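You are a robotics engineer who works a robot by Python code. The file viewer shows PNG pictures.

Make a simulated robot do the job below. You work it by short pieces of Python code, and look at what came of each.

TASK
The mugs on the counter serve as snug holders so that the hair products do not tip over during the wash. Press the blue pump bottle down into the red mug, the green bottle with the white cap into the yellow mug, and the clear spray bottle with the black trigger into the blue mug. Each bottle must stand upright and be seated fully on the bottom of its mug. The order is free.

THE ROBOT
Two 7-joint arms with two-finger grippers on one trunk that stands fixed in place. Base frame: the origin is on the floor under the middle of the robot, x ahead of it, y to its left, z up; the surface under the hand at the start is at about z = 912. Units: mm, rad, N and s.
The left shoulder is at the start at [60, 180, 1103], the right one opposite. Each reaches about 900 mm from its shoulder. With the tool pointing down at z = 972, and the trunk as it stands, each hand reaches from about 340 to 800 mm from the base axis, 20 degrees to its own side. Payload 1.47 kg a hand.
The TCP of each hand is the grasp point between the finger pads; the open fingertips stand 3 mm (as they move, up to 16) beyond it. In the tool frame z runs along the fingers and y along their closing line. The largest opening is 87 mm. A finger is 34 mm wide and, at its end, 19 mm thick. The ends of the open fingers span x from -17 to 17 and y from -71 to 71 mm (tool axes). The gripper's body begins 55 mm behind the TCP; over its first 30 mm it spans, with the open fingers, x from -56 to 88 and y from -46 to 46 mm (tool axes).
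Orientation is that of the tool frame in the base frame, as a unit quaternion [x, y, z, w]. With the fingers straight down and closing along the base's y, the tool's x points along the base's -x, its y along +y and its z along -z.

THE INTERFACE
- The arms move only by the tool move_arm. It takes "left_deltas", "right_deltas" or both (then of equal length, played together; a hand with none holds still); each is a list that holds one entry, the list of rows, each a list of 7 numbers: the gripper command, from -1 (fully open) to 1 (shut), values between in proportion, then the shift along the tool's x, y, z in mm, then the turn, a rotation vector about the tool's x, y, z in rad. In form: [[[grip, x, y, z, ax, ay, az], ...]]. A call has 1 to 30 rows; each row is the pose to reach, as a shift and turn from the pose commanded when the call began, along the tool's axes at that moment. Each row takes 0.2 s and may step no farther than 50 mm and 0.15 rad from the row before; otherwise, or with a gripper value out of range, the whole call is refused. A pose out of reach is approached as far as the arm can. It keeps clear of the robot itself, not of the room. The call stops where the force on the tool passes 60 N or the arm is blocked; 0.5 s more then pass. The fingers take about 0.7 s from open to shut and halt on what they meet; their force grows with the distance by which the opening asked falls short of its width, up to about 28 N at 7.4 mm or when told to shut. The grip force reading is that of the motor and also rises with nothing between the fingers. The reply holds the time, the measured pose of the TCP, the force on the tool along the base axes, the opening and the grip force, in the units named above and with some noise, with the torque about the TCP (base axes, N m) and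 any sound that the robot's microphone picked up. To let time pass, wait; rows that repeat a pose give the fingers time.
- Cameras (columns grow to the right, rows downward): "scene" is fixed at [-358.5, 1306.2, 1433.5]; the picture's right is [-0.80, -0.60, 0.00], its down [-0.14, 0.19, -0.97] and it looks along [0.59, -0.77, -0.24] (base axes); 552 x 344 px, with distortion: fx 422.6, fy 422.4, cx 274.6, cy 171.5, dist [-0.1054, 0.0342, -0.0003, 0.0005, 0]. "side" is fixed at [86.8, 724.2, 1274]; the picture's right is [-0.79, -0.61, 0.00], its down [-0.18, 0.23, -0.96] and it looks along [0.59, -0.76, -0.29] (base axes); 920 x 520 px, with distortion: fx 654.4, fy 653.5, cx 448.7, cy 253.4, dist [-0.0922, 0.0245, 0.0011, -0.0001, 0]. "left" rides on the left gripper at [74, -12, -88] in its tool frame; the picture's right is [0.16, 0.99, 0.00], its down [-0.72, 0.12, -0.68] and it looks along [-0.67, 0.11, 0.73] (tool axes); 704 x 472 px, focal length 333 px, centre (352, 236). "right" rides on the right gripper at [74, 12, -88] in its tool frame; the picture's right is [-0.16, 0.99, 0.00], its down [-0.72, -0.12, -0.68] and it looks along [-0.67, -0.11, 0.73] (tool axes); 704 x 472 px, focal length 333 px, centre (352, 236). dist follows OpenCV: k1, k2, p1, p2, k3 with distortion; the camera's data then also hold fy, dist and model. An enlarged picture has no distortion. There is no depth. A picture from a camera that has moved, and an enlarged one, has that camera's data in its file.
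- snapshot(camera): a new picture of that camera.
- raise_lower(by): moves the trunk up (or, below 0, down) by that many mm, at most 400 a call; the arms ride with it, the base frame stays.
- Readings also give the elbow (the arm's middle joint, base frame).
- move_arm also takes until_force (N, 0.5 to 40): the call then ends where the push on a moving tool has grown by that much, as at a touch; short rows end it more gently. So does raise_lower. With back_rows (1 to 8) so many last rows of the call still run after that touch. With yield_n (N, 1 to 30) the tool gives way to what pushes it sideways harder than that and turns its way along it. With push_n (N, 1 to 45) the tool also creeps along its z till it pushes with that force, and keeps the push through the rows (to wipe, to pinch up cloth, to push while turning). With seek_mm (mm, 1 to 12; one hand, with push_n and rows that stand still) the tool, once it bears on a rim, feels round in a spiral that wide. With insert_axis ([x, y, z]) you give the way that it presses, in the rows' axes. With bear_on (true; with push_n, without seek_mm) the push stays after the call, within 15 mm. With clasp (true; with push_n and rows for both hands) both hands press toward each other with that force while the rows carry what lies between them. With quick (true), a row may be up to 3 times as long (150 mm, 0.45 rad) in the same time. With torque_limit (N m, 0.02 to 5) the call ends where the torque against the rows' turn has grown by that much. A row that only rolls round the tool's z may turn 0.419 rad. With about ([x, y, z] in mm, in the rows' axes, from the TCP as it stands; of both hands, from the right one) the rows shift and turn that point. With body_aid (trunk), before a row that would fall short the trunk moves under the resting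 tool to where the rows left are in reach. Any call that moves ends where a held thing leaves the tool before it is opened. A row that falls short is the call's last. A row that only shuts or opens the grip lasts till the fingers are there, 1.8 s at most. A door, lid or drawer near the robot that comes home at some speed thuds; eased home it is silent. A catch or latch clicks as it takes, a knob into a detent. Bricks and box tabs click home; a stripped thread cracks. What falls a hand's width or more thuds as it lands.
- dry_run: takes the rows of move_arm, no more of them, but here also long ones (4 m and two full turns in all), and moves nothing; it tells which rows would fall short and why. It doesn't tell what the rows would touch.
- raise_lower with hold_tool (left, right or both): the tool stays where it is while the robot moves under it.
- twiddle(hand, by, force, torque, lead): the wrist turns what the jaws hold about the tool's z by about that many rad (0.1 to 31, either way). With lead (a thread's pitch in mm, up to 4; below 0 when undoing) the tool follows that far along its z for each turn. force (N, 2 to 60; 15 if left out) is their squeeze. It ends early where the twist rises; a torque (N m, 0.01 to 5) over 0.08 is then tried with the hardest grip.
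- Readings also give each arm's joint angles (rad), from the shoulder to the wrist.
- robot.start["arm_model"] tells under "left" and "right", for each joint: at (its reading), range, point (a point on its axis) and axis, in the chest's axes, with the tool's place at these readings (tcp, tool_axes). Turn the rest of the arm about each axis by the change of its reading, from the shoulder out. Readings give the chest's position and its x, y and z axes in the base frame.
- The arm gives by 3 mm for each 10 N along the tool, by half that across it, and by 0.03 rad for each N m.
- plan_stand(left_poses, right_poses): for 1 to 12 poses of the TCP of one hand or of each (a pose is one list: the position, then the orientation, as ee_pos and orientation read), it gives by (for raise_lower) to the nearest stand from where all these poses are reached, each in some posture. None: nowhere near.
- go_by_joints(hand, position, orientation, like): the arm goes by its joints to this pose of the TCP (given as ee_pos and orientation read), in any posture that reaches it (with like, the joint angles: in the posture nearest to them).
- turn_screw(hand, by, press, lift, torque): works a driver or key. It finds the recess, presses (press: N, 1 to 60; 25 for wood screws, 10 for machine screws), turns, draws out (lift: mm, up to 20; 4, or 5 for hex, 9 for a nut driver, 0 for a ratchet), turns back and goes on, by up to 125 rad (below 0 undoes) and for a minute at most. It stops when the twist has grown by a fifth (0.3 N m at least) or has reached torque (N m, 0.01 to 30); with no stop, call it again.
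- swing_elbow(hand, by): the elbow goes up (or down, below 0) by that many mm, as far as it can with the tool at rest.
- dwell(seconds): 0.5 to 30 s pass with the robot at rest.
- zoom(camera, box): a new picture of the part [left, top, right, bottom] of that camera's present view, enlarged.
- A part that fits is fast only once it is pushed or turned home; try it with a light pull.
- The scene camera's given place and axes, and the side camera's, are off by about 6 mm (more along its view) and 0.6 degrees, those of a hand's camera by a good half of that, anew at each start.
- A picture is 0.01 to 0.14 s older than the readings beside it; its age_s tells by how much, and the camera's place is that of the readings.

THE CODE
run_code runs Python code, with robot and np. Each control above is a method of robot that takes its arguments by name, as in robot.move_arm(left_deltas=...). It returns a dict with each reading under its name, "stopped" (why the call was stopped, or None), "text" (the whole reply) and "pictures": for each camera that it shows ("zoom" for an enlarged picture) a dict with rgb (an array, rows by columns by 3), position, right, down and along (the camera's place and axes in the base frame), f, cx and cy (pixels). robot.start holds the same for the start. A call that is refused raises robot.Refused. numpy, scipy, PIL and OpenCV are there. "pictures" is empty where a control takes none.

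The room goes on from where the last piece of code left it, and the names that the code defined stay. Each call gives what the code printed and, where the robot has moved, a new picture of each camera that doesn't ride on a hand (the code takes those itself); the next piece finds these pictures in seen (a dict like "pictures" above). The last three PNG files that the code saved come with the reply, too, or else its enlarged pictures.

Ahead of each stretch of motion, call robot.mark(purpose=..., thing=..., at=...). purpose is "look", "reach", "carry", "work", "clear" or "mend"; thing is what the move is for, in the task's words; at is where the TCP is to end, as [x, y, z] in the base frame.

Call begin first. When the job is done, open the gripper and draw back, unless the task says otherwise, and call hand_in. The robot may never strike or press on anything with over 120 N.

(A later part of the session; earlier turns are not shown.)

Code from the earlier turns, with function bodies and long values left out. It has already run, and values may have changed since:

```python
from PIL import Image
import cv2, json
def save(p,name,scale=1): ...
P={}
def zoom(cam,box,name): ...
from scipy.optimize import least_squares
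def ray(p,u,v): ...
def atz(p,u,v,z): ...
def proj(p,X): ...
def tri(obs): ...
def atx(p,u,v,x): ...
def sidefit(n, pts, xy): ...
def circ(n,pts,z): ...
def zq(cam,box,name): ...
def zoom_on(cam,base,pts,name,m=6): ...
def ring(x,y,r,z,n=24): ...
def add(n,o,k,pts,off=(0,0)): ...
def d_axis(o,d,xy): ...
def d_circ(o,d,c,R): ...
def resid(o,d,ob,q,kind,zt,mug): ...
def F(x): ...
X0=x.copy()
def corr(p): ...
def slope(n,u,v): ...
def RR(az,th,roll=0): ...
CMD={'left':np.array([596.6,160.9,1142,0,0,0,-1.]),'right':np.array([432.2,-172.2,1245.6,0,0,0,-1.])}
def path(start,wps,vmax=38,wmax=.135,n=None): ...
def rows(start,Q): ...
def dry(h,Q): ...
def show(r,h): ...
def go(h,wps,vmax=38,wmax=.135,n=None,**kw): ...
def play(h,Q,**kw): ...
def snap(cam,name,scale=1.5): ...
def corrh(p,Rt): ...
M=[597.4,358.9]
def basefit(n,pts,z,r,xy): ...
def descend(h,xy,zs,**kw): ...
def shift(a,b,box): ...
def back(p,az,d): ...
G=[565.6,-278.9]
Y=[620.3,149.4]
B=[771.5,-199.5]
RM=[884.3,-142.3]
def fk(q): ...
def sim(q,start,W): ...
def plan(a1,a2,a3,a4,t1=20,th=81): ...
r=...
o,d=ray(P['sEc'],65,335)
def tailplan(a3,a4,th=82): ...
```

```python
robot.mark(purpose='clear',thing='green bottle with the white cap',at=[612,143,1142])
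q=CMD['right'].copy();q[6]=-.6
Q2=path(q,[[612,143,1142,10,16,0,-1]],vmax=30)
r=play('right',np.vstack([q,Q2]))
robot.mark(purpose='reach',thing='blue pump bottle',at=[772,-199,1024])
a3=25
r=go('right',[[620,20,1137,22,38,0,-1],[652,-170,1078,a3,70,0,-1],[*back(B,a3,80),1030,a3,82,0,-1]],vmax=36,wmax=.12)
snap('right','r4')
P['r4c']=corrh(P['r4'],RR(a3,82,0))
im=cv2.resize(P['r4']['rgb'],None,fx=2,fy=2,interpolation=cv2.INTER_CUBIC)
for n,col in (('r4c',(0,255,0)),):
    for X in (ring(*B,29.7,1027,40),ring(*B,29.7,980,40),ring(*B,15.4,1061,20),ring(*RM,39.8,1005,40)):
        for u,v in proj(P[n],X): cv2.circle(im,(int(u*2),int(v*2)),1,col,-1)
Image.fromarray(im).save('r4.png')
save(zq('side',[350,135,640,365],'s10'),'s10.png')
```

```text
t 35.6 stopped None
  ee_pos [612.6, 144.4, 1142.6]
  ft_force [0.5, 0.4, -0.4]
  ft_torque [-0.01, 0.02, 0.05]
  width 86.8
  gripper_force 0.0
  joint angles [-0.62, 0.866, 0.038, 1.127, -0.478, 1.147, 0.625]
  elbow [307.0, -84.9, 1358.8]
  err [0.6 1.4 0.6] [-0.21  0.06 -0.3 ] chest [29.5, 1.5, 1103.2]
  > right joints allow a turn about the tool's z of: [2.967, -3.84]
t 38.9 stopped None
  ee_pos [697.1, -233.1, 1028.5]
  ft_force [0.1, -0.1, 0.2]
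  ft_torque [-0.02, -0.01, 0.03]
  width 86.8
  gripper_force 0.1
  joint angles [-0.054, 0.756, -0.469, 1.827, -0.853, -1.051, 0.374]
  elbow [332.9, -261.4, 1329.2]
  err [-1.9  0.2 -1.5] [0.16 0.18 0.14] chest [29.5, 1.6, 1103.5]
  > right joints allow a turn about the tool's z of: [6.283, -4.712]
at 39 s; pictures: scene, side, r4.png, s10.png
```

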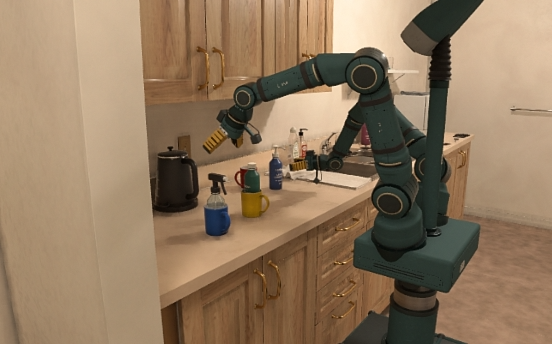

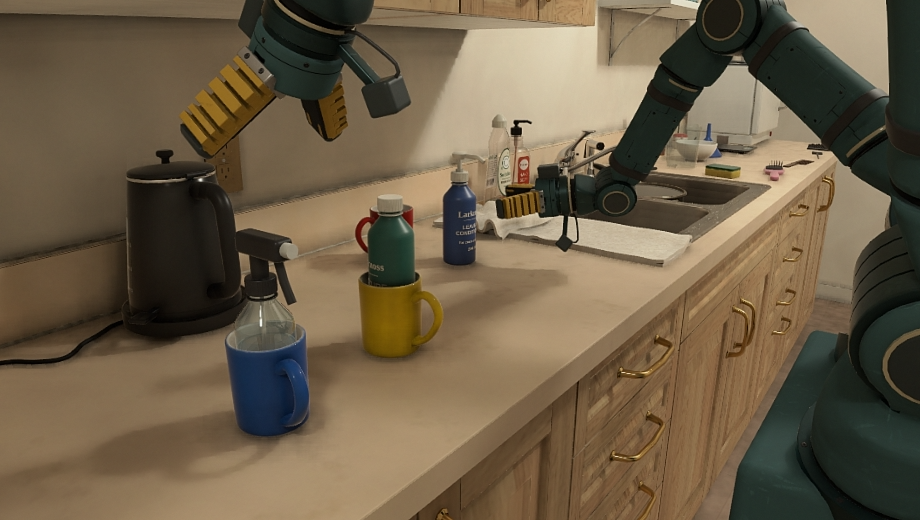

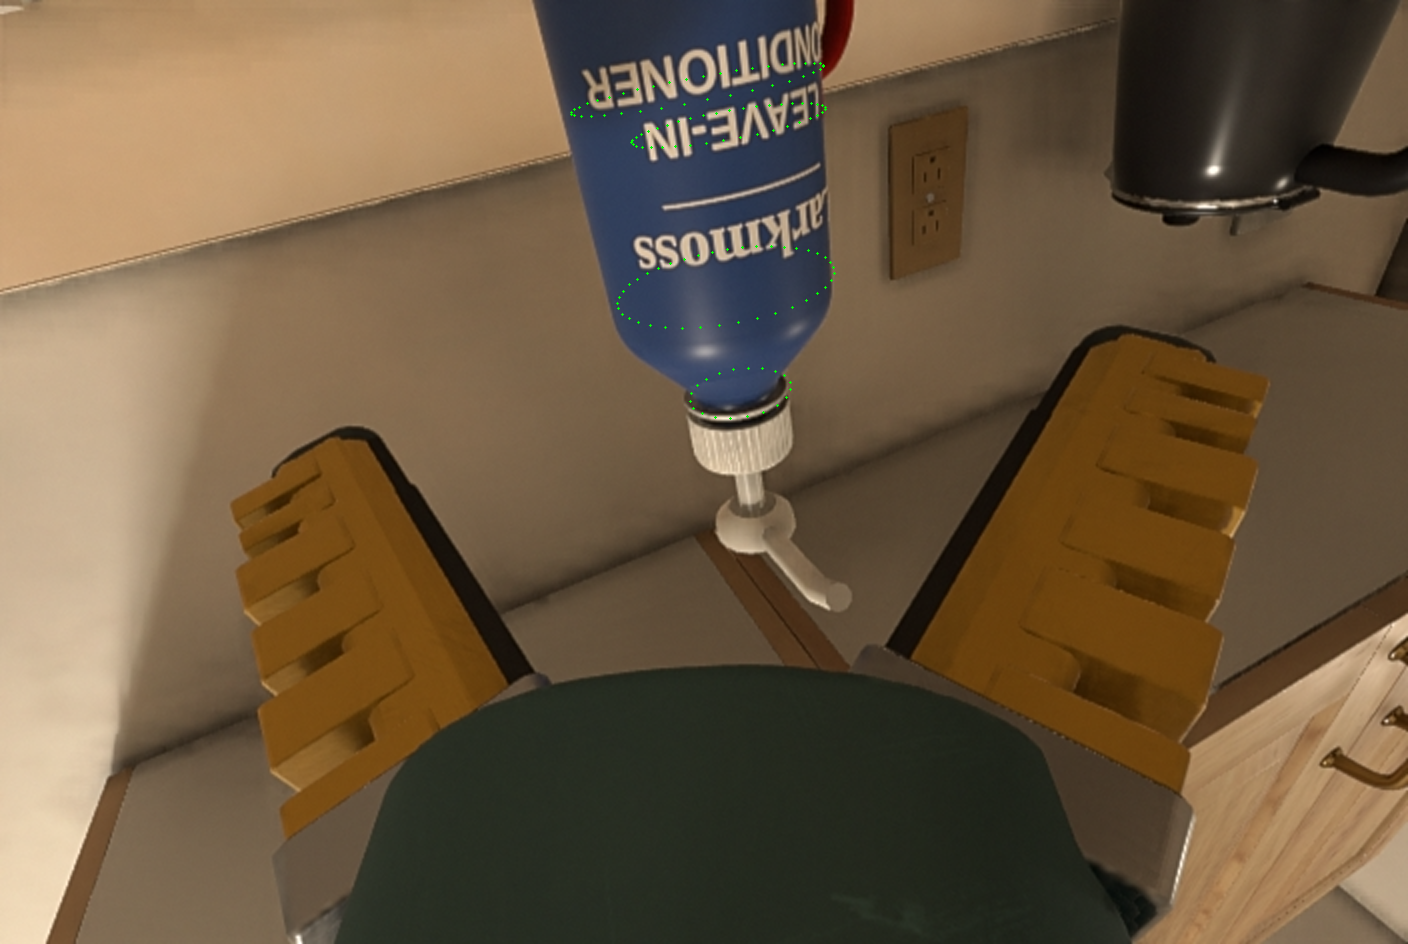

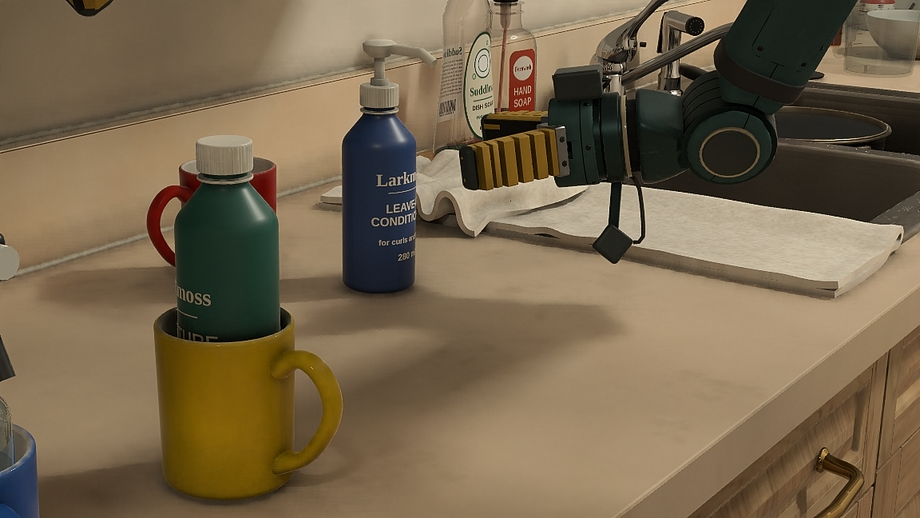

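```python
Q=path(CMD['right'],[[774.3,-198.9,1024.5,a3,82,0,-1]],vmax=26)
q=Q[-1].copy();q[6]=1
r=play('right',np.vstack([Q,q]))
snap('right','r5')
save(zq('side',[430,140,560,275],'s11'),'s11.png')
P['s_r2c']=corr(P['s_r2']);P['l2c']=corrh(P['l2'],RR(.3,35,0))
obs=[('s_r2c','rim',[(366,120),(633,115),(500,83)]),('s_r2c','base',[(505,445),(420,435),(590,434)]),('s_r2c','mside',[(631,380),(378,300)]),
     ('l1c','rim',[(135/1.5,203/1.5),(180/1.5,238/1.5)]),('l1c','base',[(205/1.5,66/1.5),(265/1.5,83/1.5)]),('l2c','rim',[(150/1.5,180/1.5),(110/1.5,188/1.5),(40/1.5,172/1.5)]),('l2c','mside',[(175/1.5,80/1.5)])]
for sel in (obs[:3],obs):
    f=least_squares(lambda q:[resid(*ray(P[n],u,v),'rmug',[q[0],q[1],0,0],k,X0[28],X0[29:33]) for n,k,pts in sel for u,v in pts],RM);print(f.x.round(1),f.fun.round(1))
```

```text
t 41.4 stopped None
  ee_pos [773.0, -199.1, 1023.7]
  ft_force [0.2, 0.1, -1.0]
  ft_torque [0.03, -0.02, 0.02]
  width 59.2
  gripper_force 25.8
  joint angles [-0.087, 0.906, -0.438, 1.553, -0.815, -0.918, 0.466]
  elbow [369.7, -238.6, 1290.3]
  err [-1.3 -0.2 -0.8] [-0.15  0.11  0.16] chest [30.0, -0.7, 1101.9]
  > right joints allow a turn about the tool's z of: [6.283, -4.712]
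[ 883.6 -141.6] [ 0.5  0.3  0.5 -0.  -0.1  0.4  0.2  0.1]
[ 886.6 -144.8] [ 0.6  0.5 -0.5  1.3  1.2  1.6  0.3  0.3  1.1  2.5 -0.7  1.3  0.5  1.2
  1.6 -0.2]
at 41 s; pictures: scene, side, r5.png, s11.png
```

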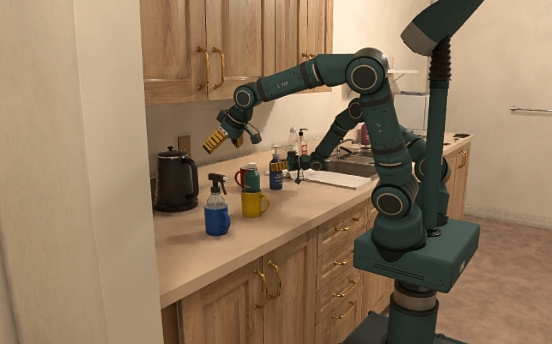

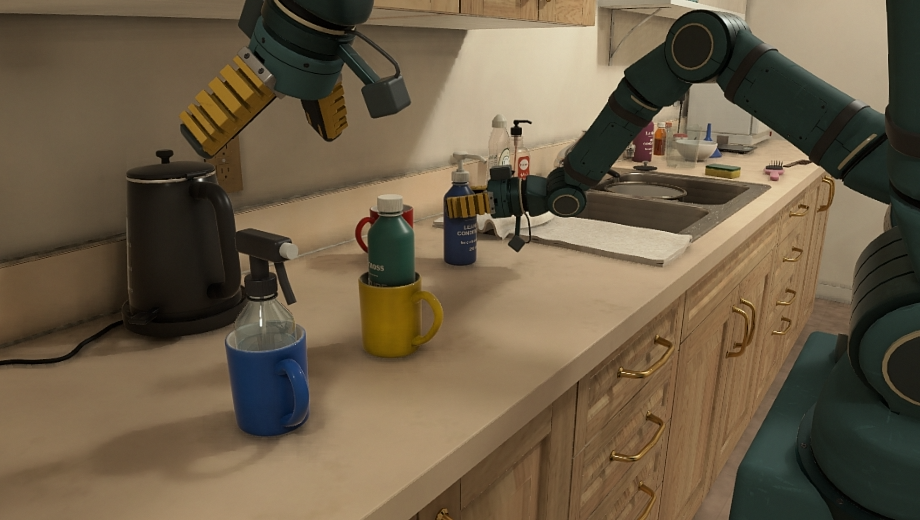

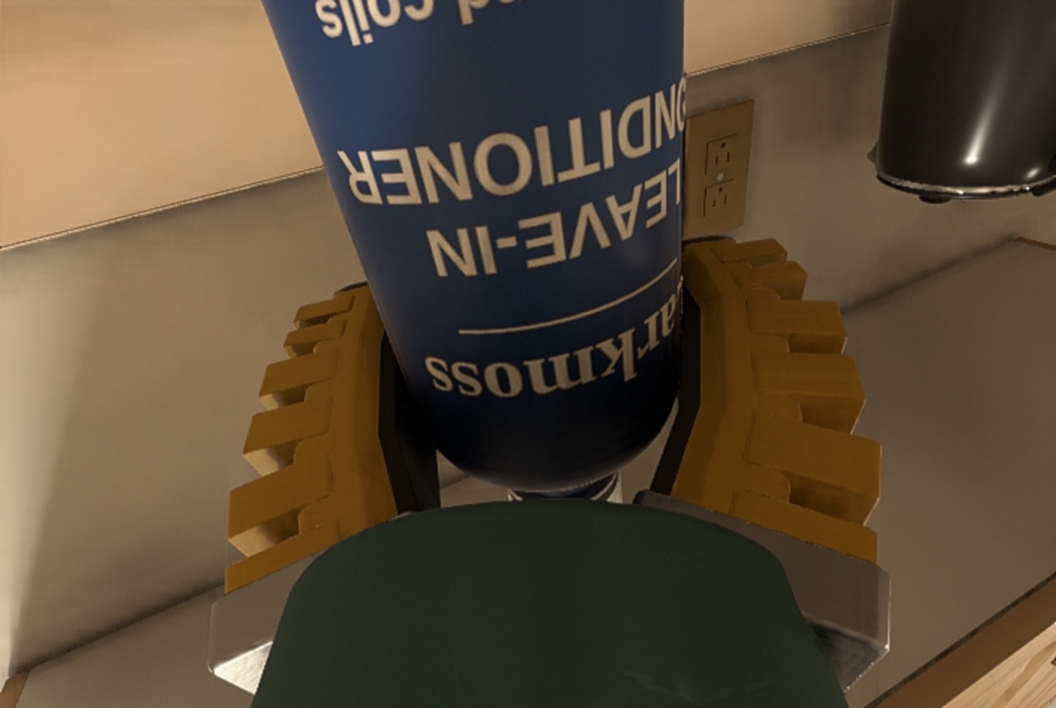

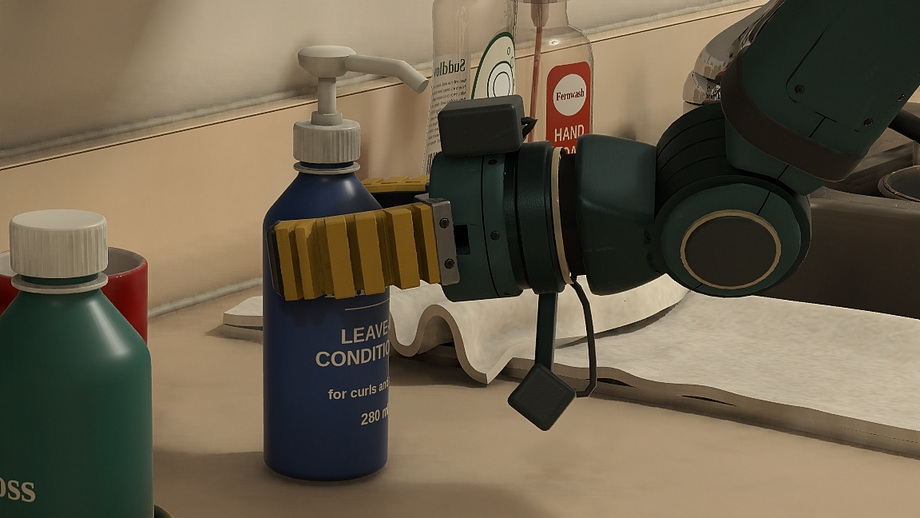

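```python
robot.mark(purpose='carry',thing='blue pump bottle',at=[886,-142,1031])
r=go('right',[[779,-196.5,1078,a3,82,0,1],[806,-183,1128,a3,82,0,1],[848,-162,1141,a3,82,0,1],[887.3,-142,1136,a3,82,0,1]],vmax=28)
save(zq('side',[340,85,450,230],'s12'),'s12.png');save(zq('side',[355,165,430,225],'s12b'),'s12b.png');zq('scene',[225,135,275,185],'c12')
P['r6']=robot.snapshot(camera='right')['pictures']['right'];P['r6']['cam']='right'
P['l6']=robot.snapshot(camera='left')['pictures']['left'];P['l6']['cam']='left'
Image.fromarray(np.vstack([np.hstack([P['r5']['rgb'],P['r6']['rgb']]),np.hstack([P['l6']['rgb'],cv2.resize(P['c12']['rgb'],(704,472))])])).save('a.png')
```

```text
t 44.0 stopped None
  ee_pos [888.9, -141.0, 1134.9]
  ft_force [0.6, 0.2, -3.7]
  ft_torque [-0.04, 0.0, 0.01]
  width 59.2
  gripper_force 25.0
  joint angles [-0.129, 1.037, -0.367, 0.941, -1.18, -0.527, 1.009]
  elbow [389.6, -204.2, 1255.7]
  err [ 1.6  1.  -1.1] [-0.07  0.04 -0.1 ] chest [30.2, -0.7, 1101.9]
  > right joints allow a turn about the tool's z of: [2.094, -5.061]
at 44 s; pictures: scene, side, s12.png, s12b.png, a.png
```

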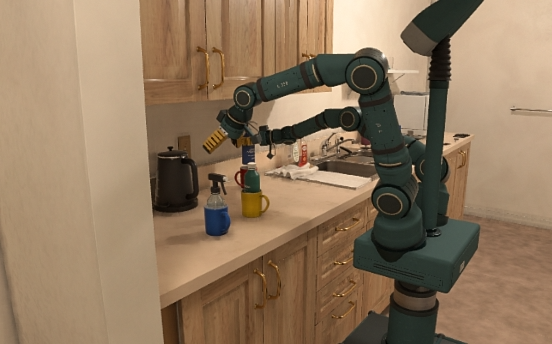

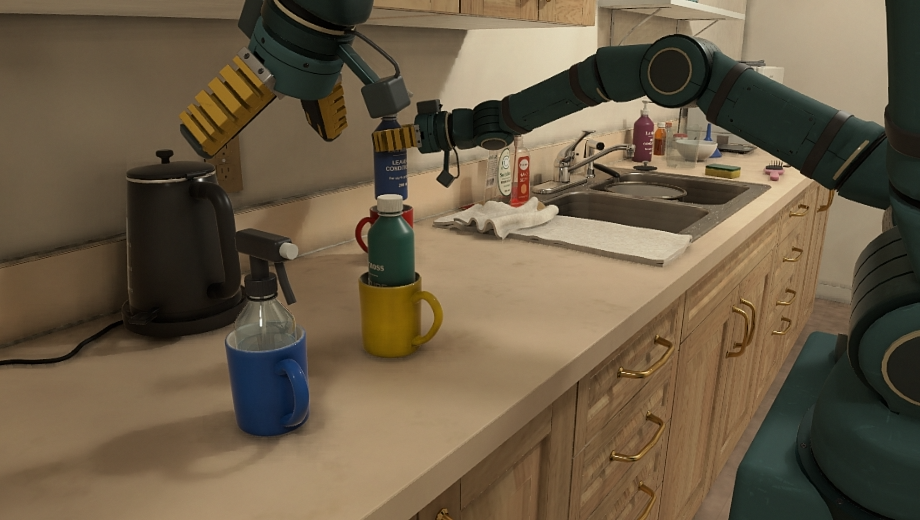

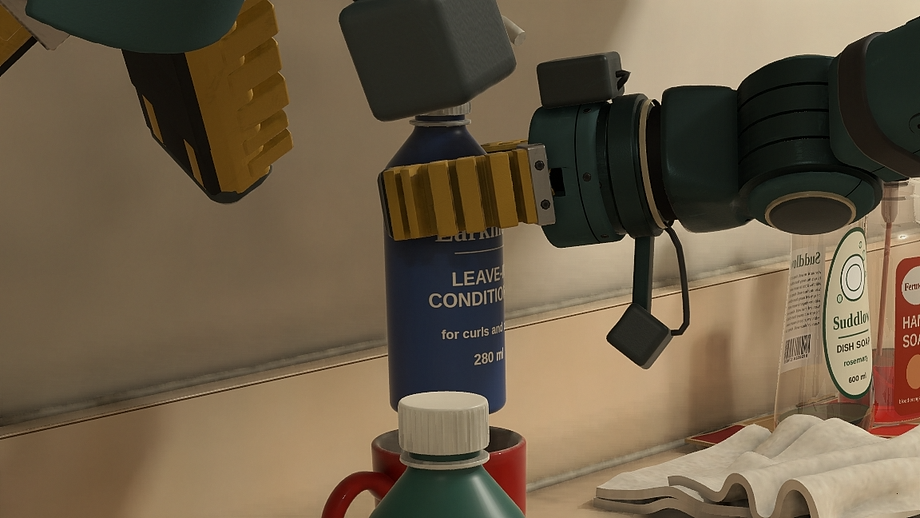

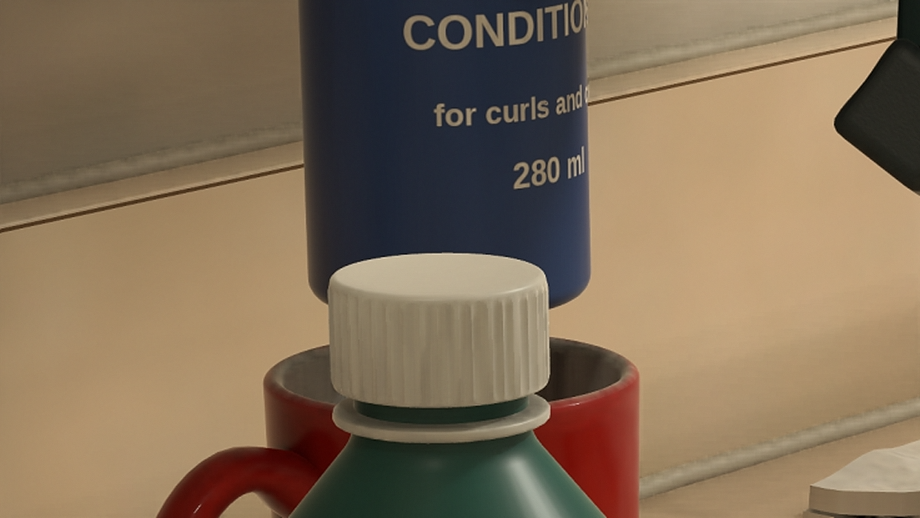

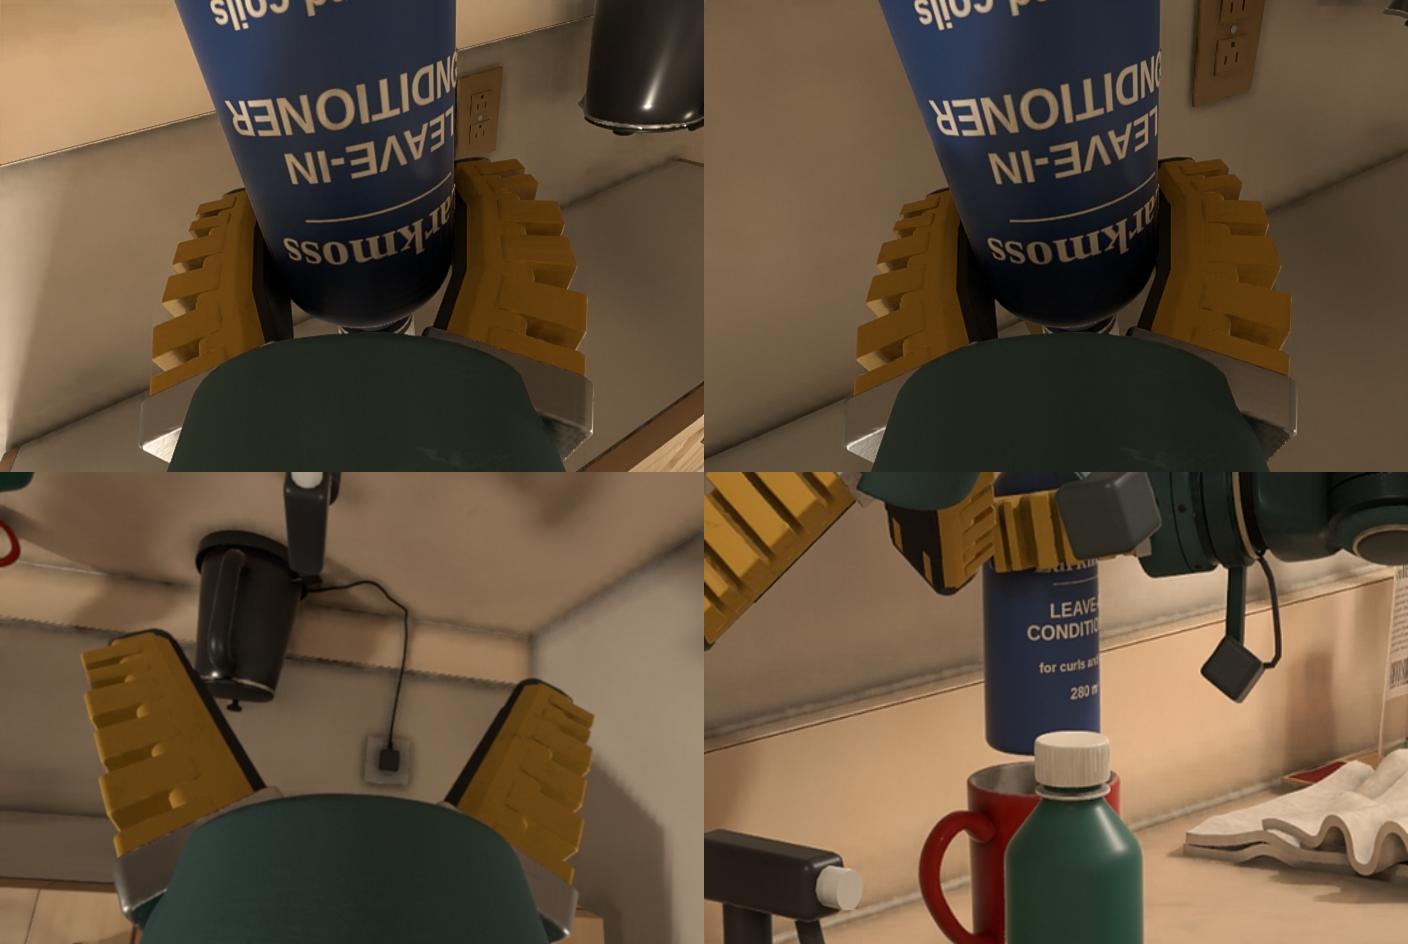

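```python
robot.mark(purpose='work',thing='press the blue pump bottle down into the red mug',at=[886,-142,1030])
r=descend('right',[886.5,-142.2],[1132,1126,1108,1088,1068,1048,1039,1036]+list(np.arange(1034,1018,-1.5)),until_force=20)
save(zq('side',[340,135,450,270],'s13'),'s13.png');zq('scene',[225,140,275,195],'c13');save(P['c13'],'c13.png',1.5)
P['r7']=robot.snapshot(camera='right')['pictures']['right']
Image.fromarray(np.hstack([P['r6']['rgb'],P['r7']['rgb']])).save('a.png')
```

```text
t 50.5 stopped None
  ee_pos [885.3, -141.8, 1030.5]
  ft_force [0.9, -0.1, 16.5]
  ft_torque [0.1, 0.17, -0.02]
  width 59.2
  gripper_force 25.6
  joint angles [-0.065, 1.19, -0.353, 0.944, -0.941, -0.627, 0.74]
  elbow [413.0, -205.8, 1199.1]
  err [-1.2  0.4 11.5] [ 0.21 -0.48 -0.12] chest [28.3, -0.8, 1103.1]
  > right joints allow a turn about the tool's z of: [2.618, -4.887]
at 51 s; pictures: scene, side, s13.png, c13.png, a.png
```

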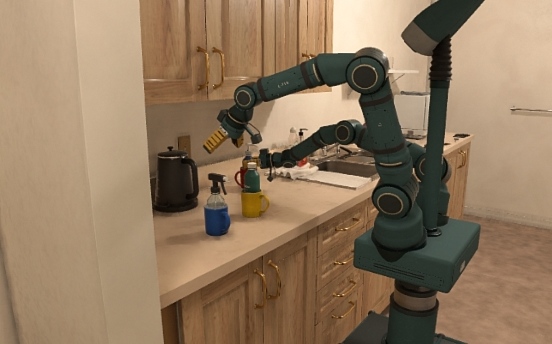

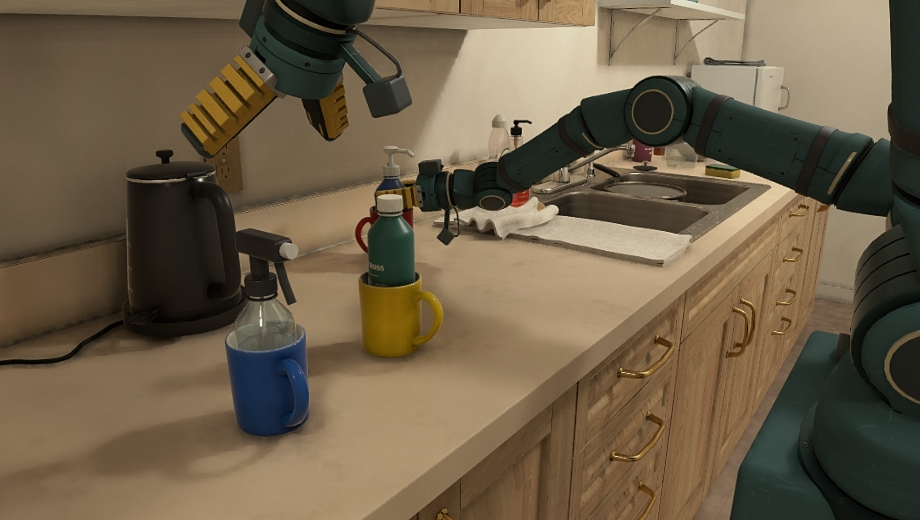

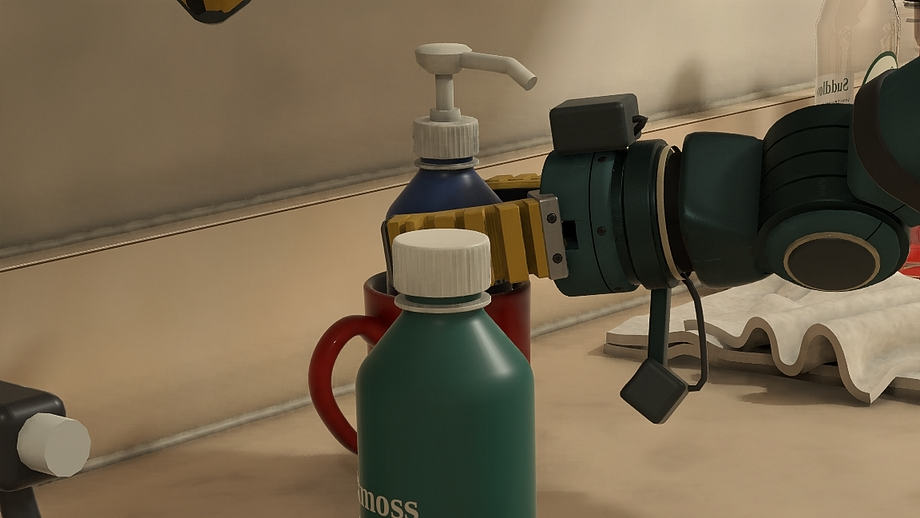

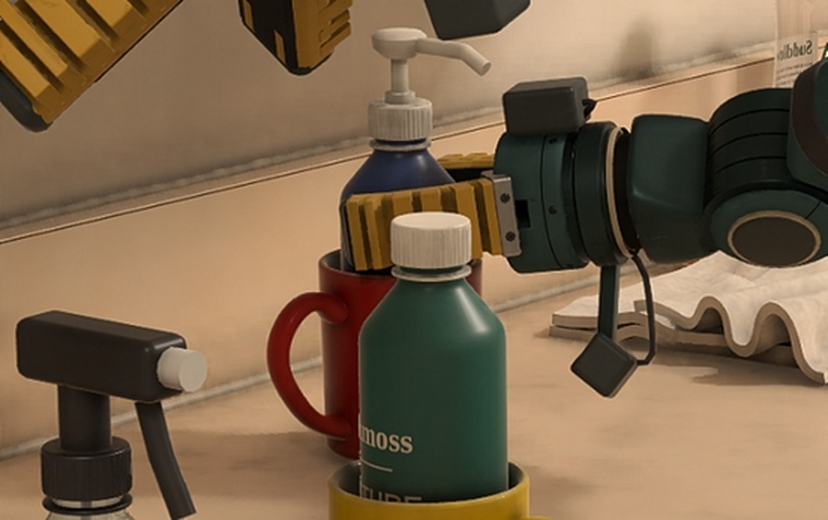

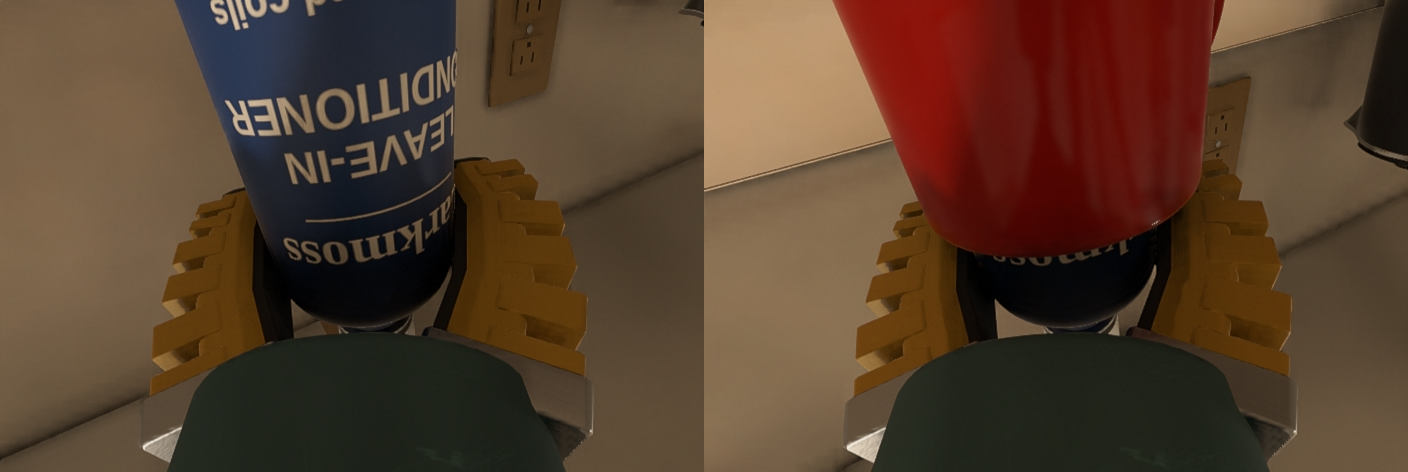

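```python
end=[*back([886.5,-142.2],a3,150),1085]
robot.mark(purpose='clear',thing='blue pump bottle',at=[float(round(v)) for v in end])
q=CMD['right'].copy();Q=[]
for z,g in [(1026,1),(1030.5,1),(1030.5,-1)]:
    q=q.copy();q[2]=z;q[6]=g;Q.append(q)
Q2=path(q,[[*back([886.5,-142.2],a3,65),1042,a3,82,0,-1],[*end,a3,82,0,-1]],vmax=30)
r=play('right',np.vstack([Q,Q2]))
save(zq('side',[200,130,480,445],'s14'),'s14.png');snap('right','r8',1.2)
zq('side',[340,135,450,270],'s15');save(P['s15'],'s15.png')
print('pump shift',shift('s13','s15',(400,30,550,180)))
P['s15c']=corr(P['s15'])
print('pump top',sidefit('s15c',[(443,43)],RM),'before',sidefit('sBc',[(257,58)],B))
print('green top',sidefit('s15c',[(392,240),(490,238)],Y),'before',sidefit('sBc',[(649,98),(711,100)],G))
```

```text
t 53.3 stopped None
  ee_pos [751.3, -203.4, 1084.3]
  ft_force [1.0, 0.4, -0.6]
  ft_torque [0.03, 0.03, -0.03]
  width 87.1
  gripper_force 0.0
  joint angles [-0.117, 0.738, -0.424, 1.655, -0.874, -0.846, 0.49]
  elbow [329.8, -246.9, 1338.0]
  err [ 0.7  2.2 -0.7] [-0.21  0.26 -0.19] chest [29.8, 0.4, 1101.8]
  > right joints allow a turn about the tool's z of: [6.283, -4.887]
pump shift ((-0.08938258184788594, -0.108989401851872), 0.8174963311089409)
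pump top [(0.9, 1120.2)] before [(-0.6, 1113.2)]
green top [(-13.1, 1109.1), (18.0, 1109.2)] before [(-15.5, 1101.1), (15.1, 1101.0)]
at 53 s; pictures: scene, side, s14.png, r8.png, s15.png
```

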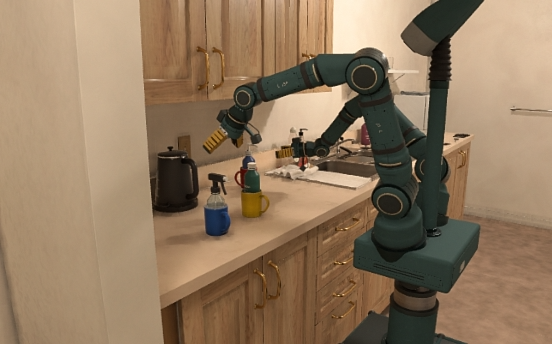

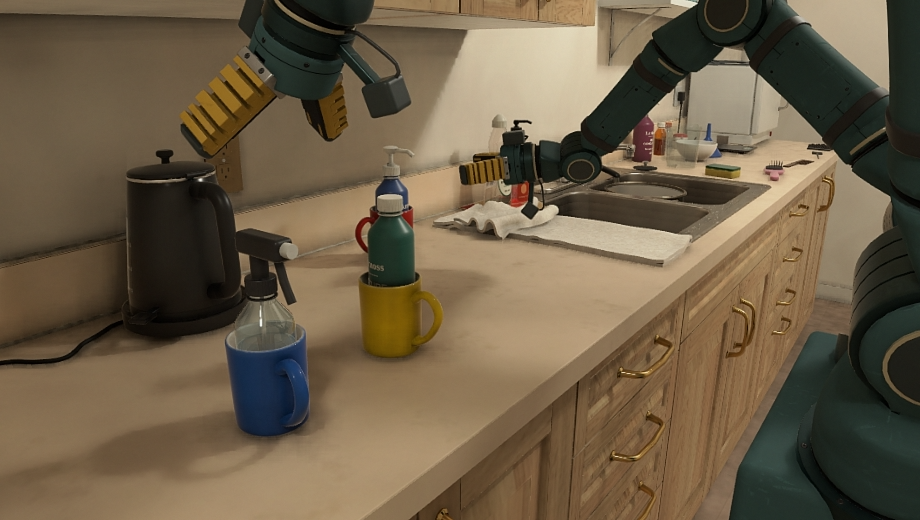

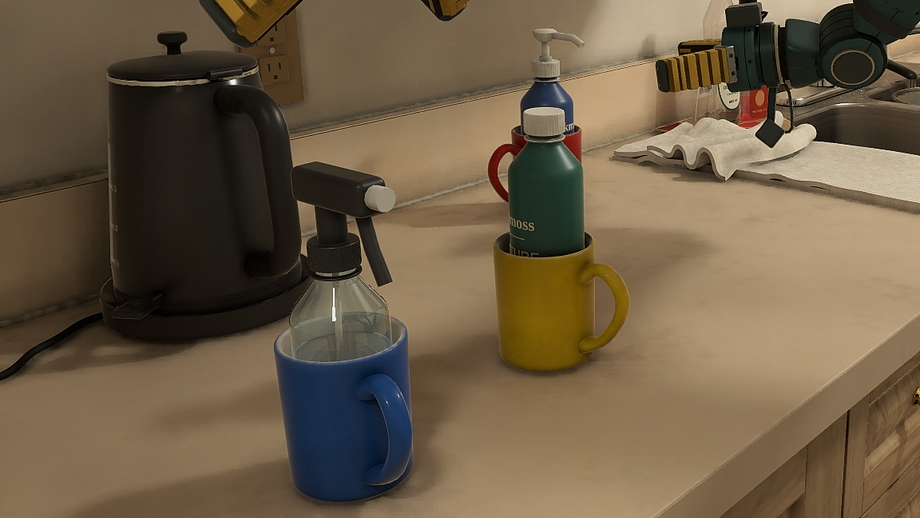

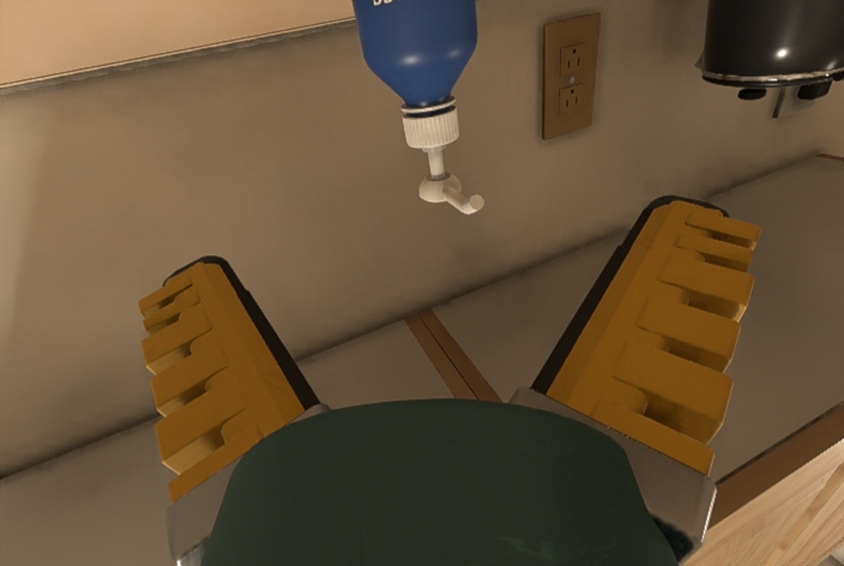

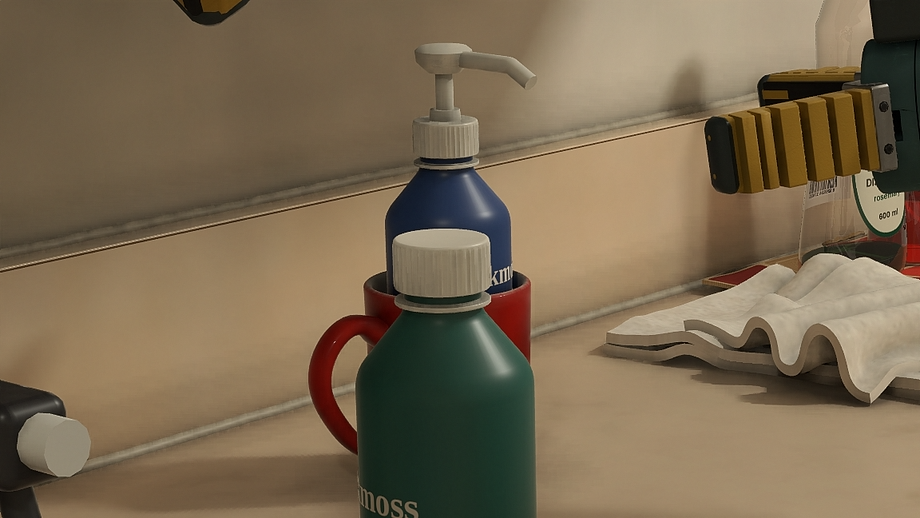

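```python
P['s14c']=corr(P['s14']);P['s10c']=corr(P['s10']);P['s6c']=corr(P['s6'])
print('green',sidefit('s15c',[(392,250),(490,250),(356,385),(535,385),(359,510),(537,510)],Y),sidefit('s14c',[(511,245),(585,245)],Y))
print('pump',sidefit('s15c',[(436,90),(454,90),(414,135),(479,135),(386,225),(511,225),(387,280),(513,280)],RM))
print('spray',sidefit('s6c',[(413,185),(478,185),(391,272),(514,268)],M))
```

```text
green [(-13.2, 1105.9), (18.0, 1105.3), (-26.2, 1061.9), (31.6, 1060.5), (-26.7, 1019.5), (31.5, 1017.8)] [(-25.9, 1004.0), (31.7, 1002.2)]
pump [(-3.0, 1098.2), (5.4, 1098.1), (-13.9, 1077.2), (16.7, 1076.7), (-28.5, 1034.4), (31.0, 1033.2), (-28.9, 1007.6), (31.4, 1006.3)]
spray [(-15.0, 1062.9), (16.0, 1059.7), (-29.4, 1018.7), (30.4, 1013.4)]
at 53 s; pictures: none, as the robot has not moved
```

Request:
hand_in()

```text
Handed in.
```

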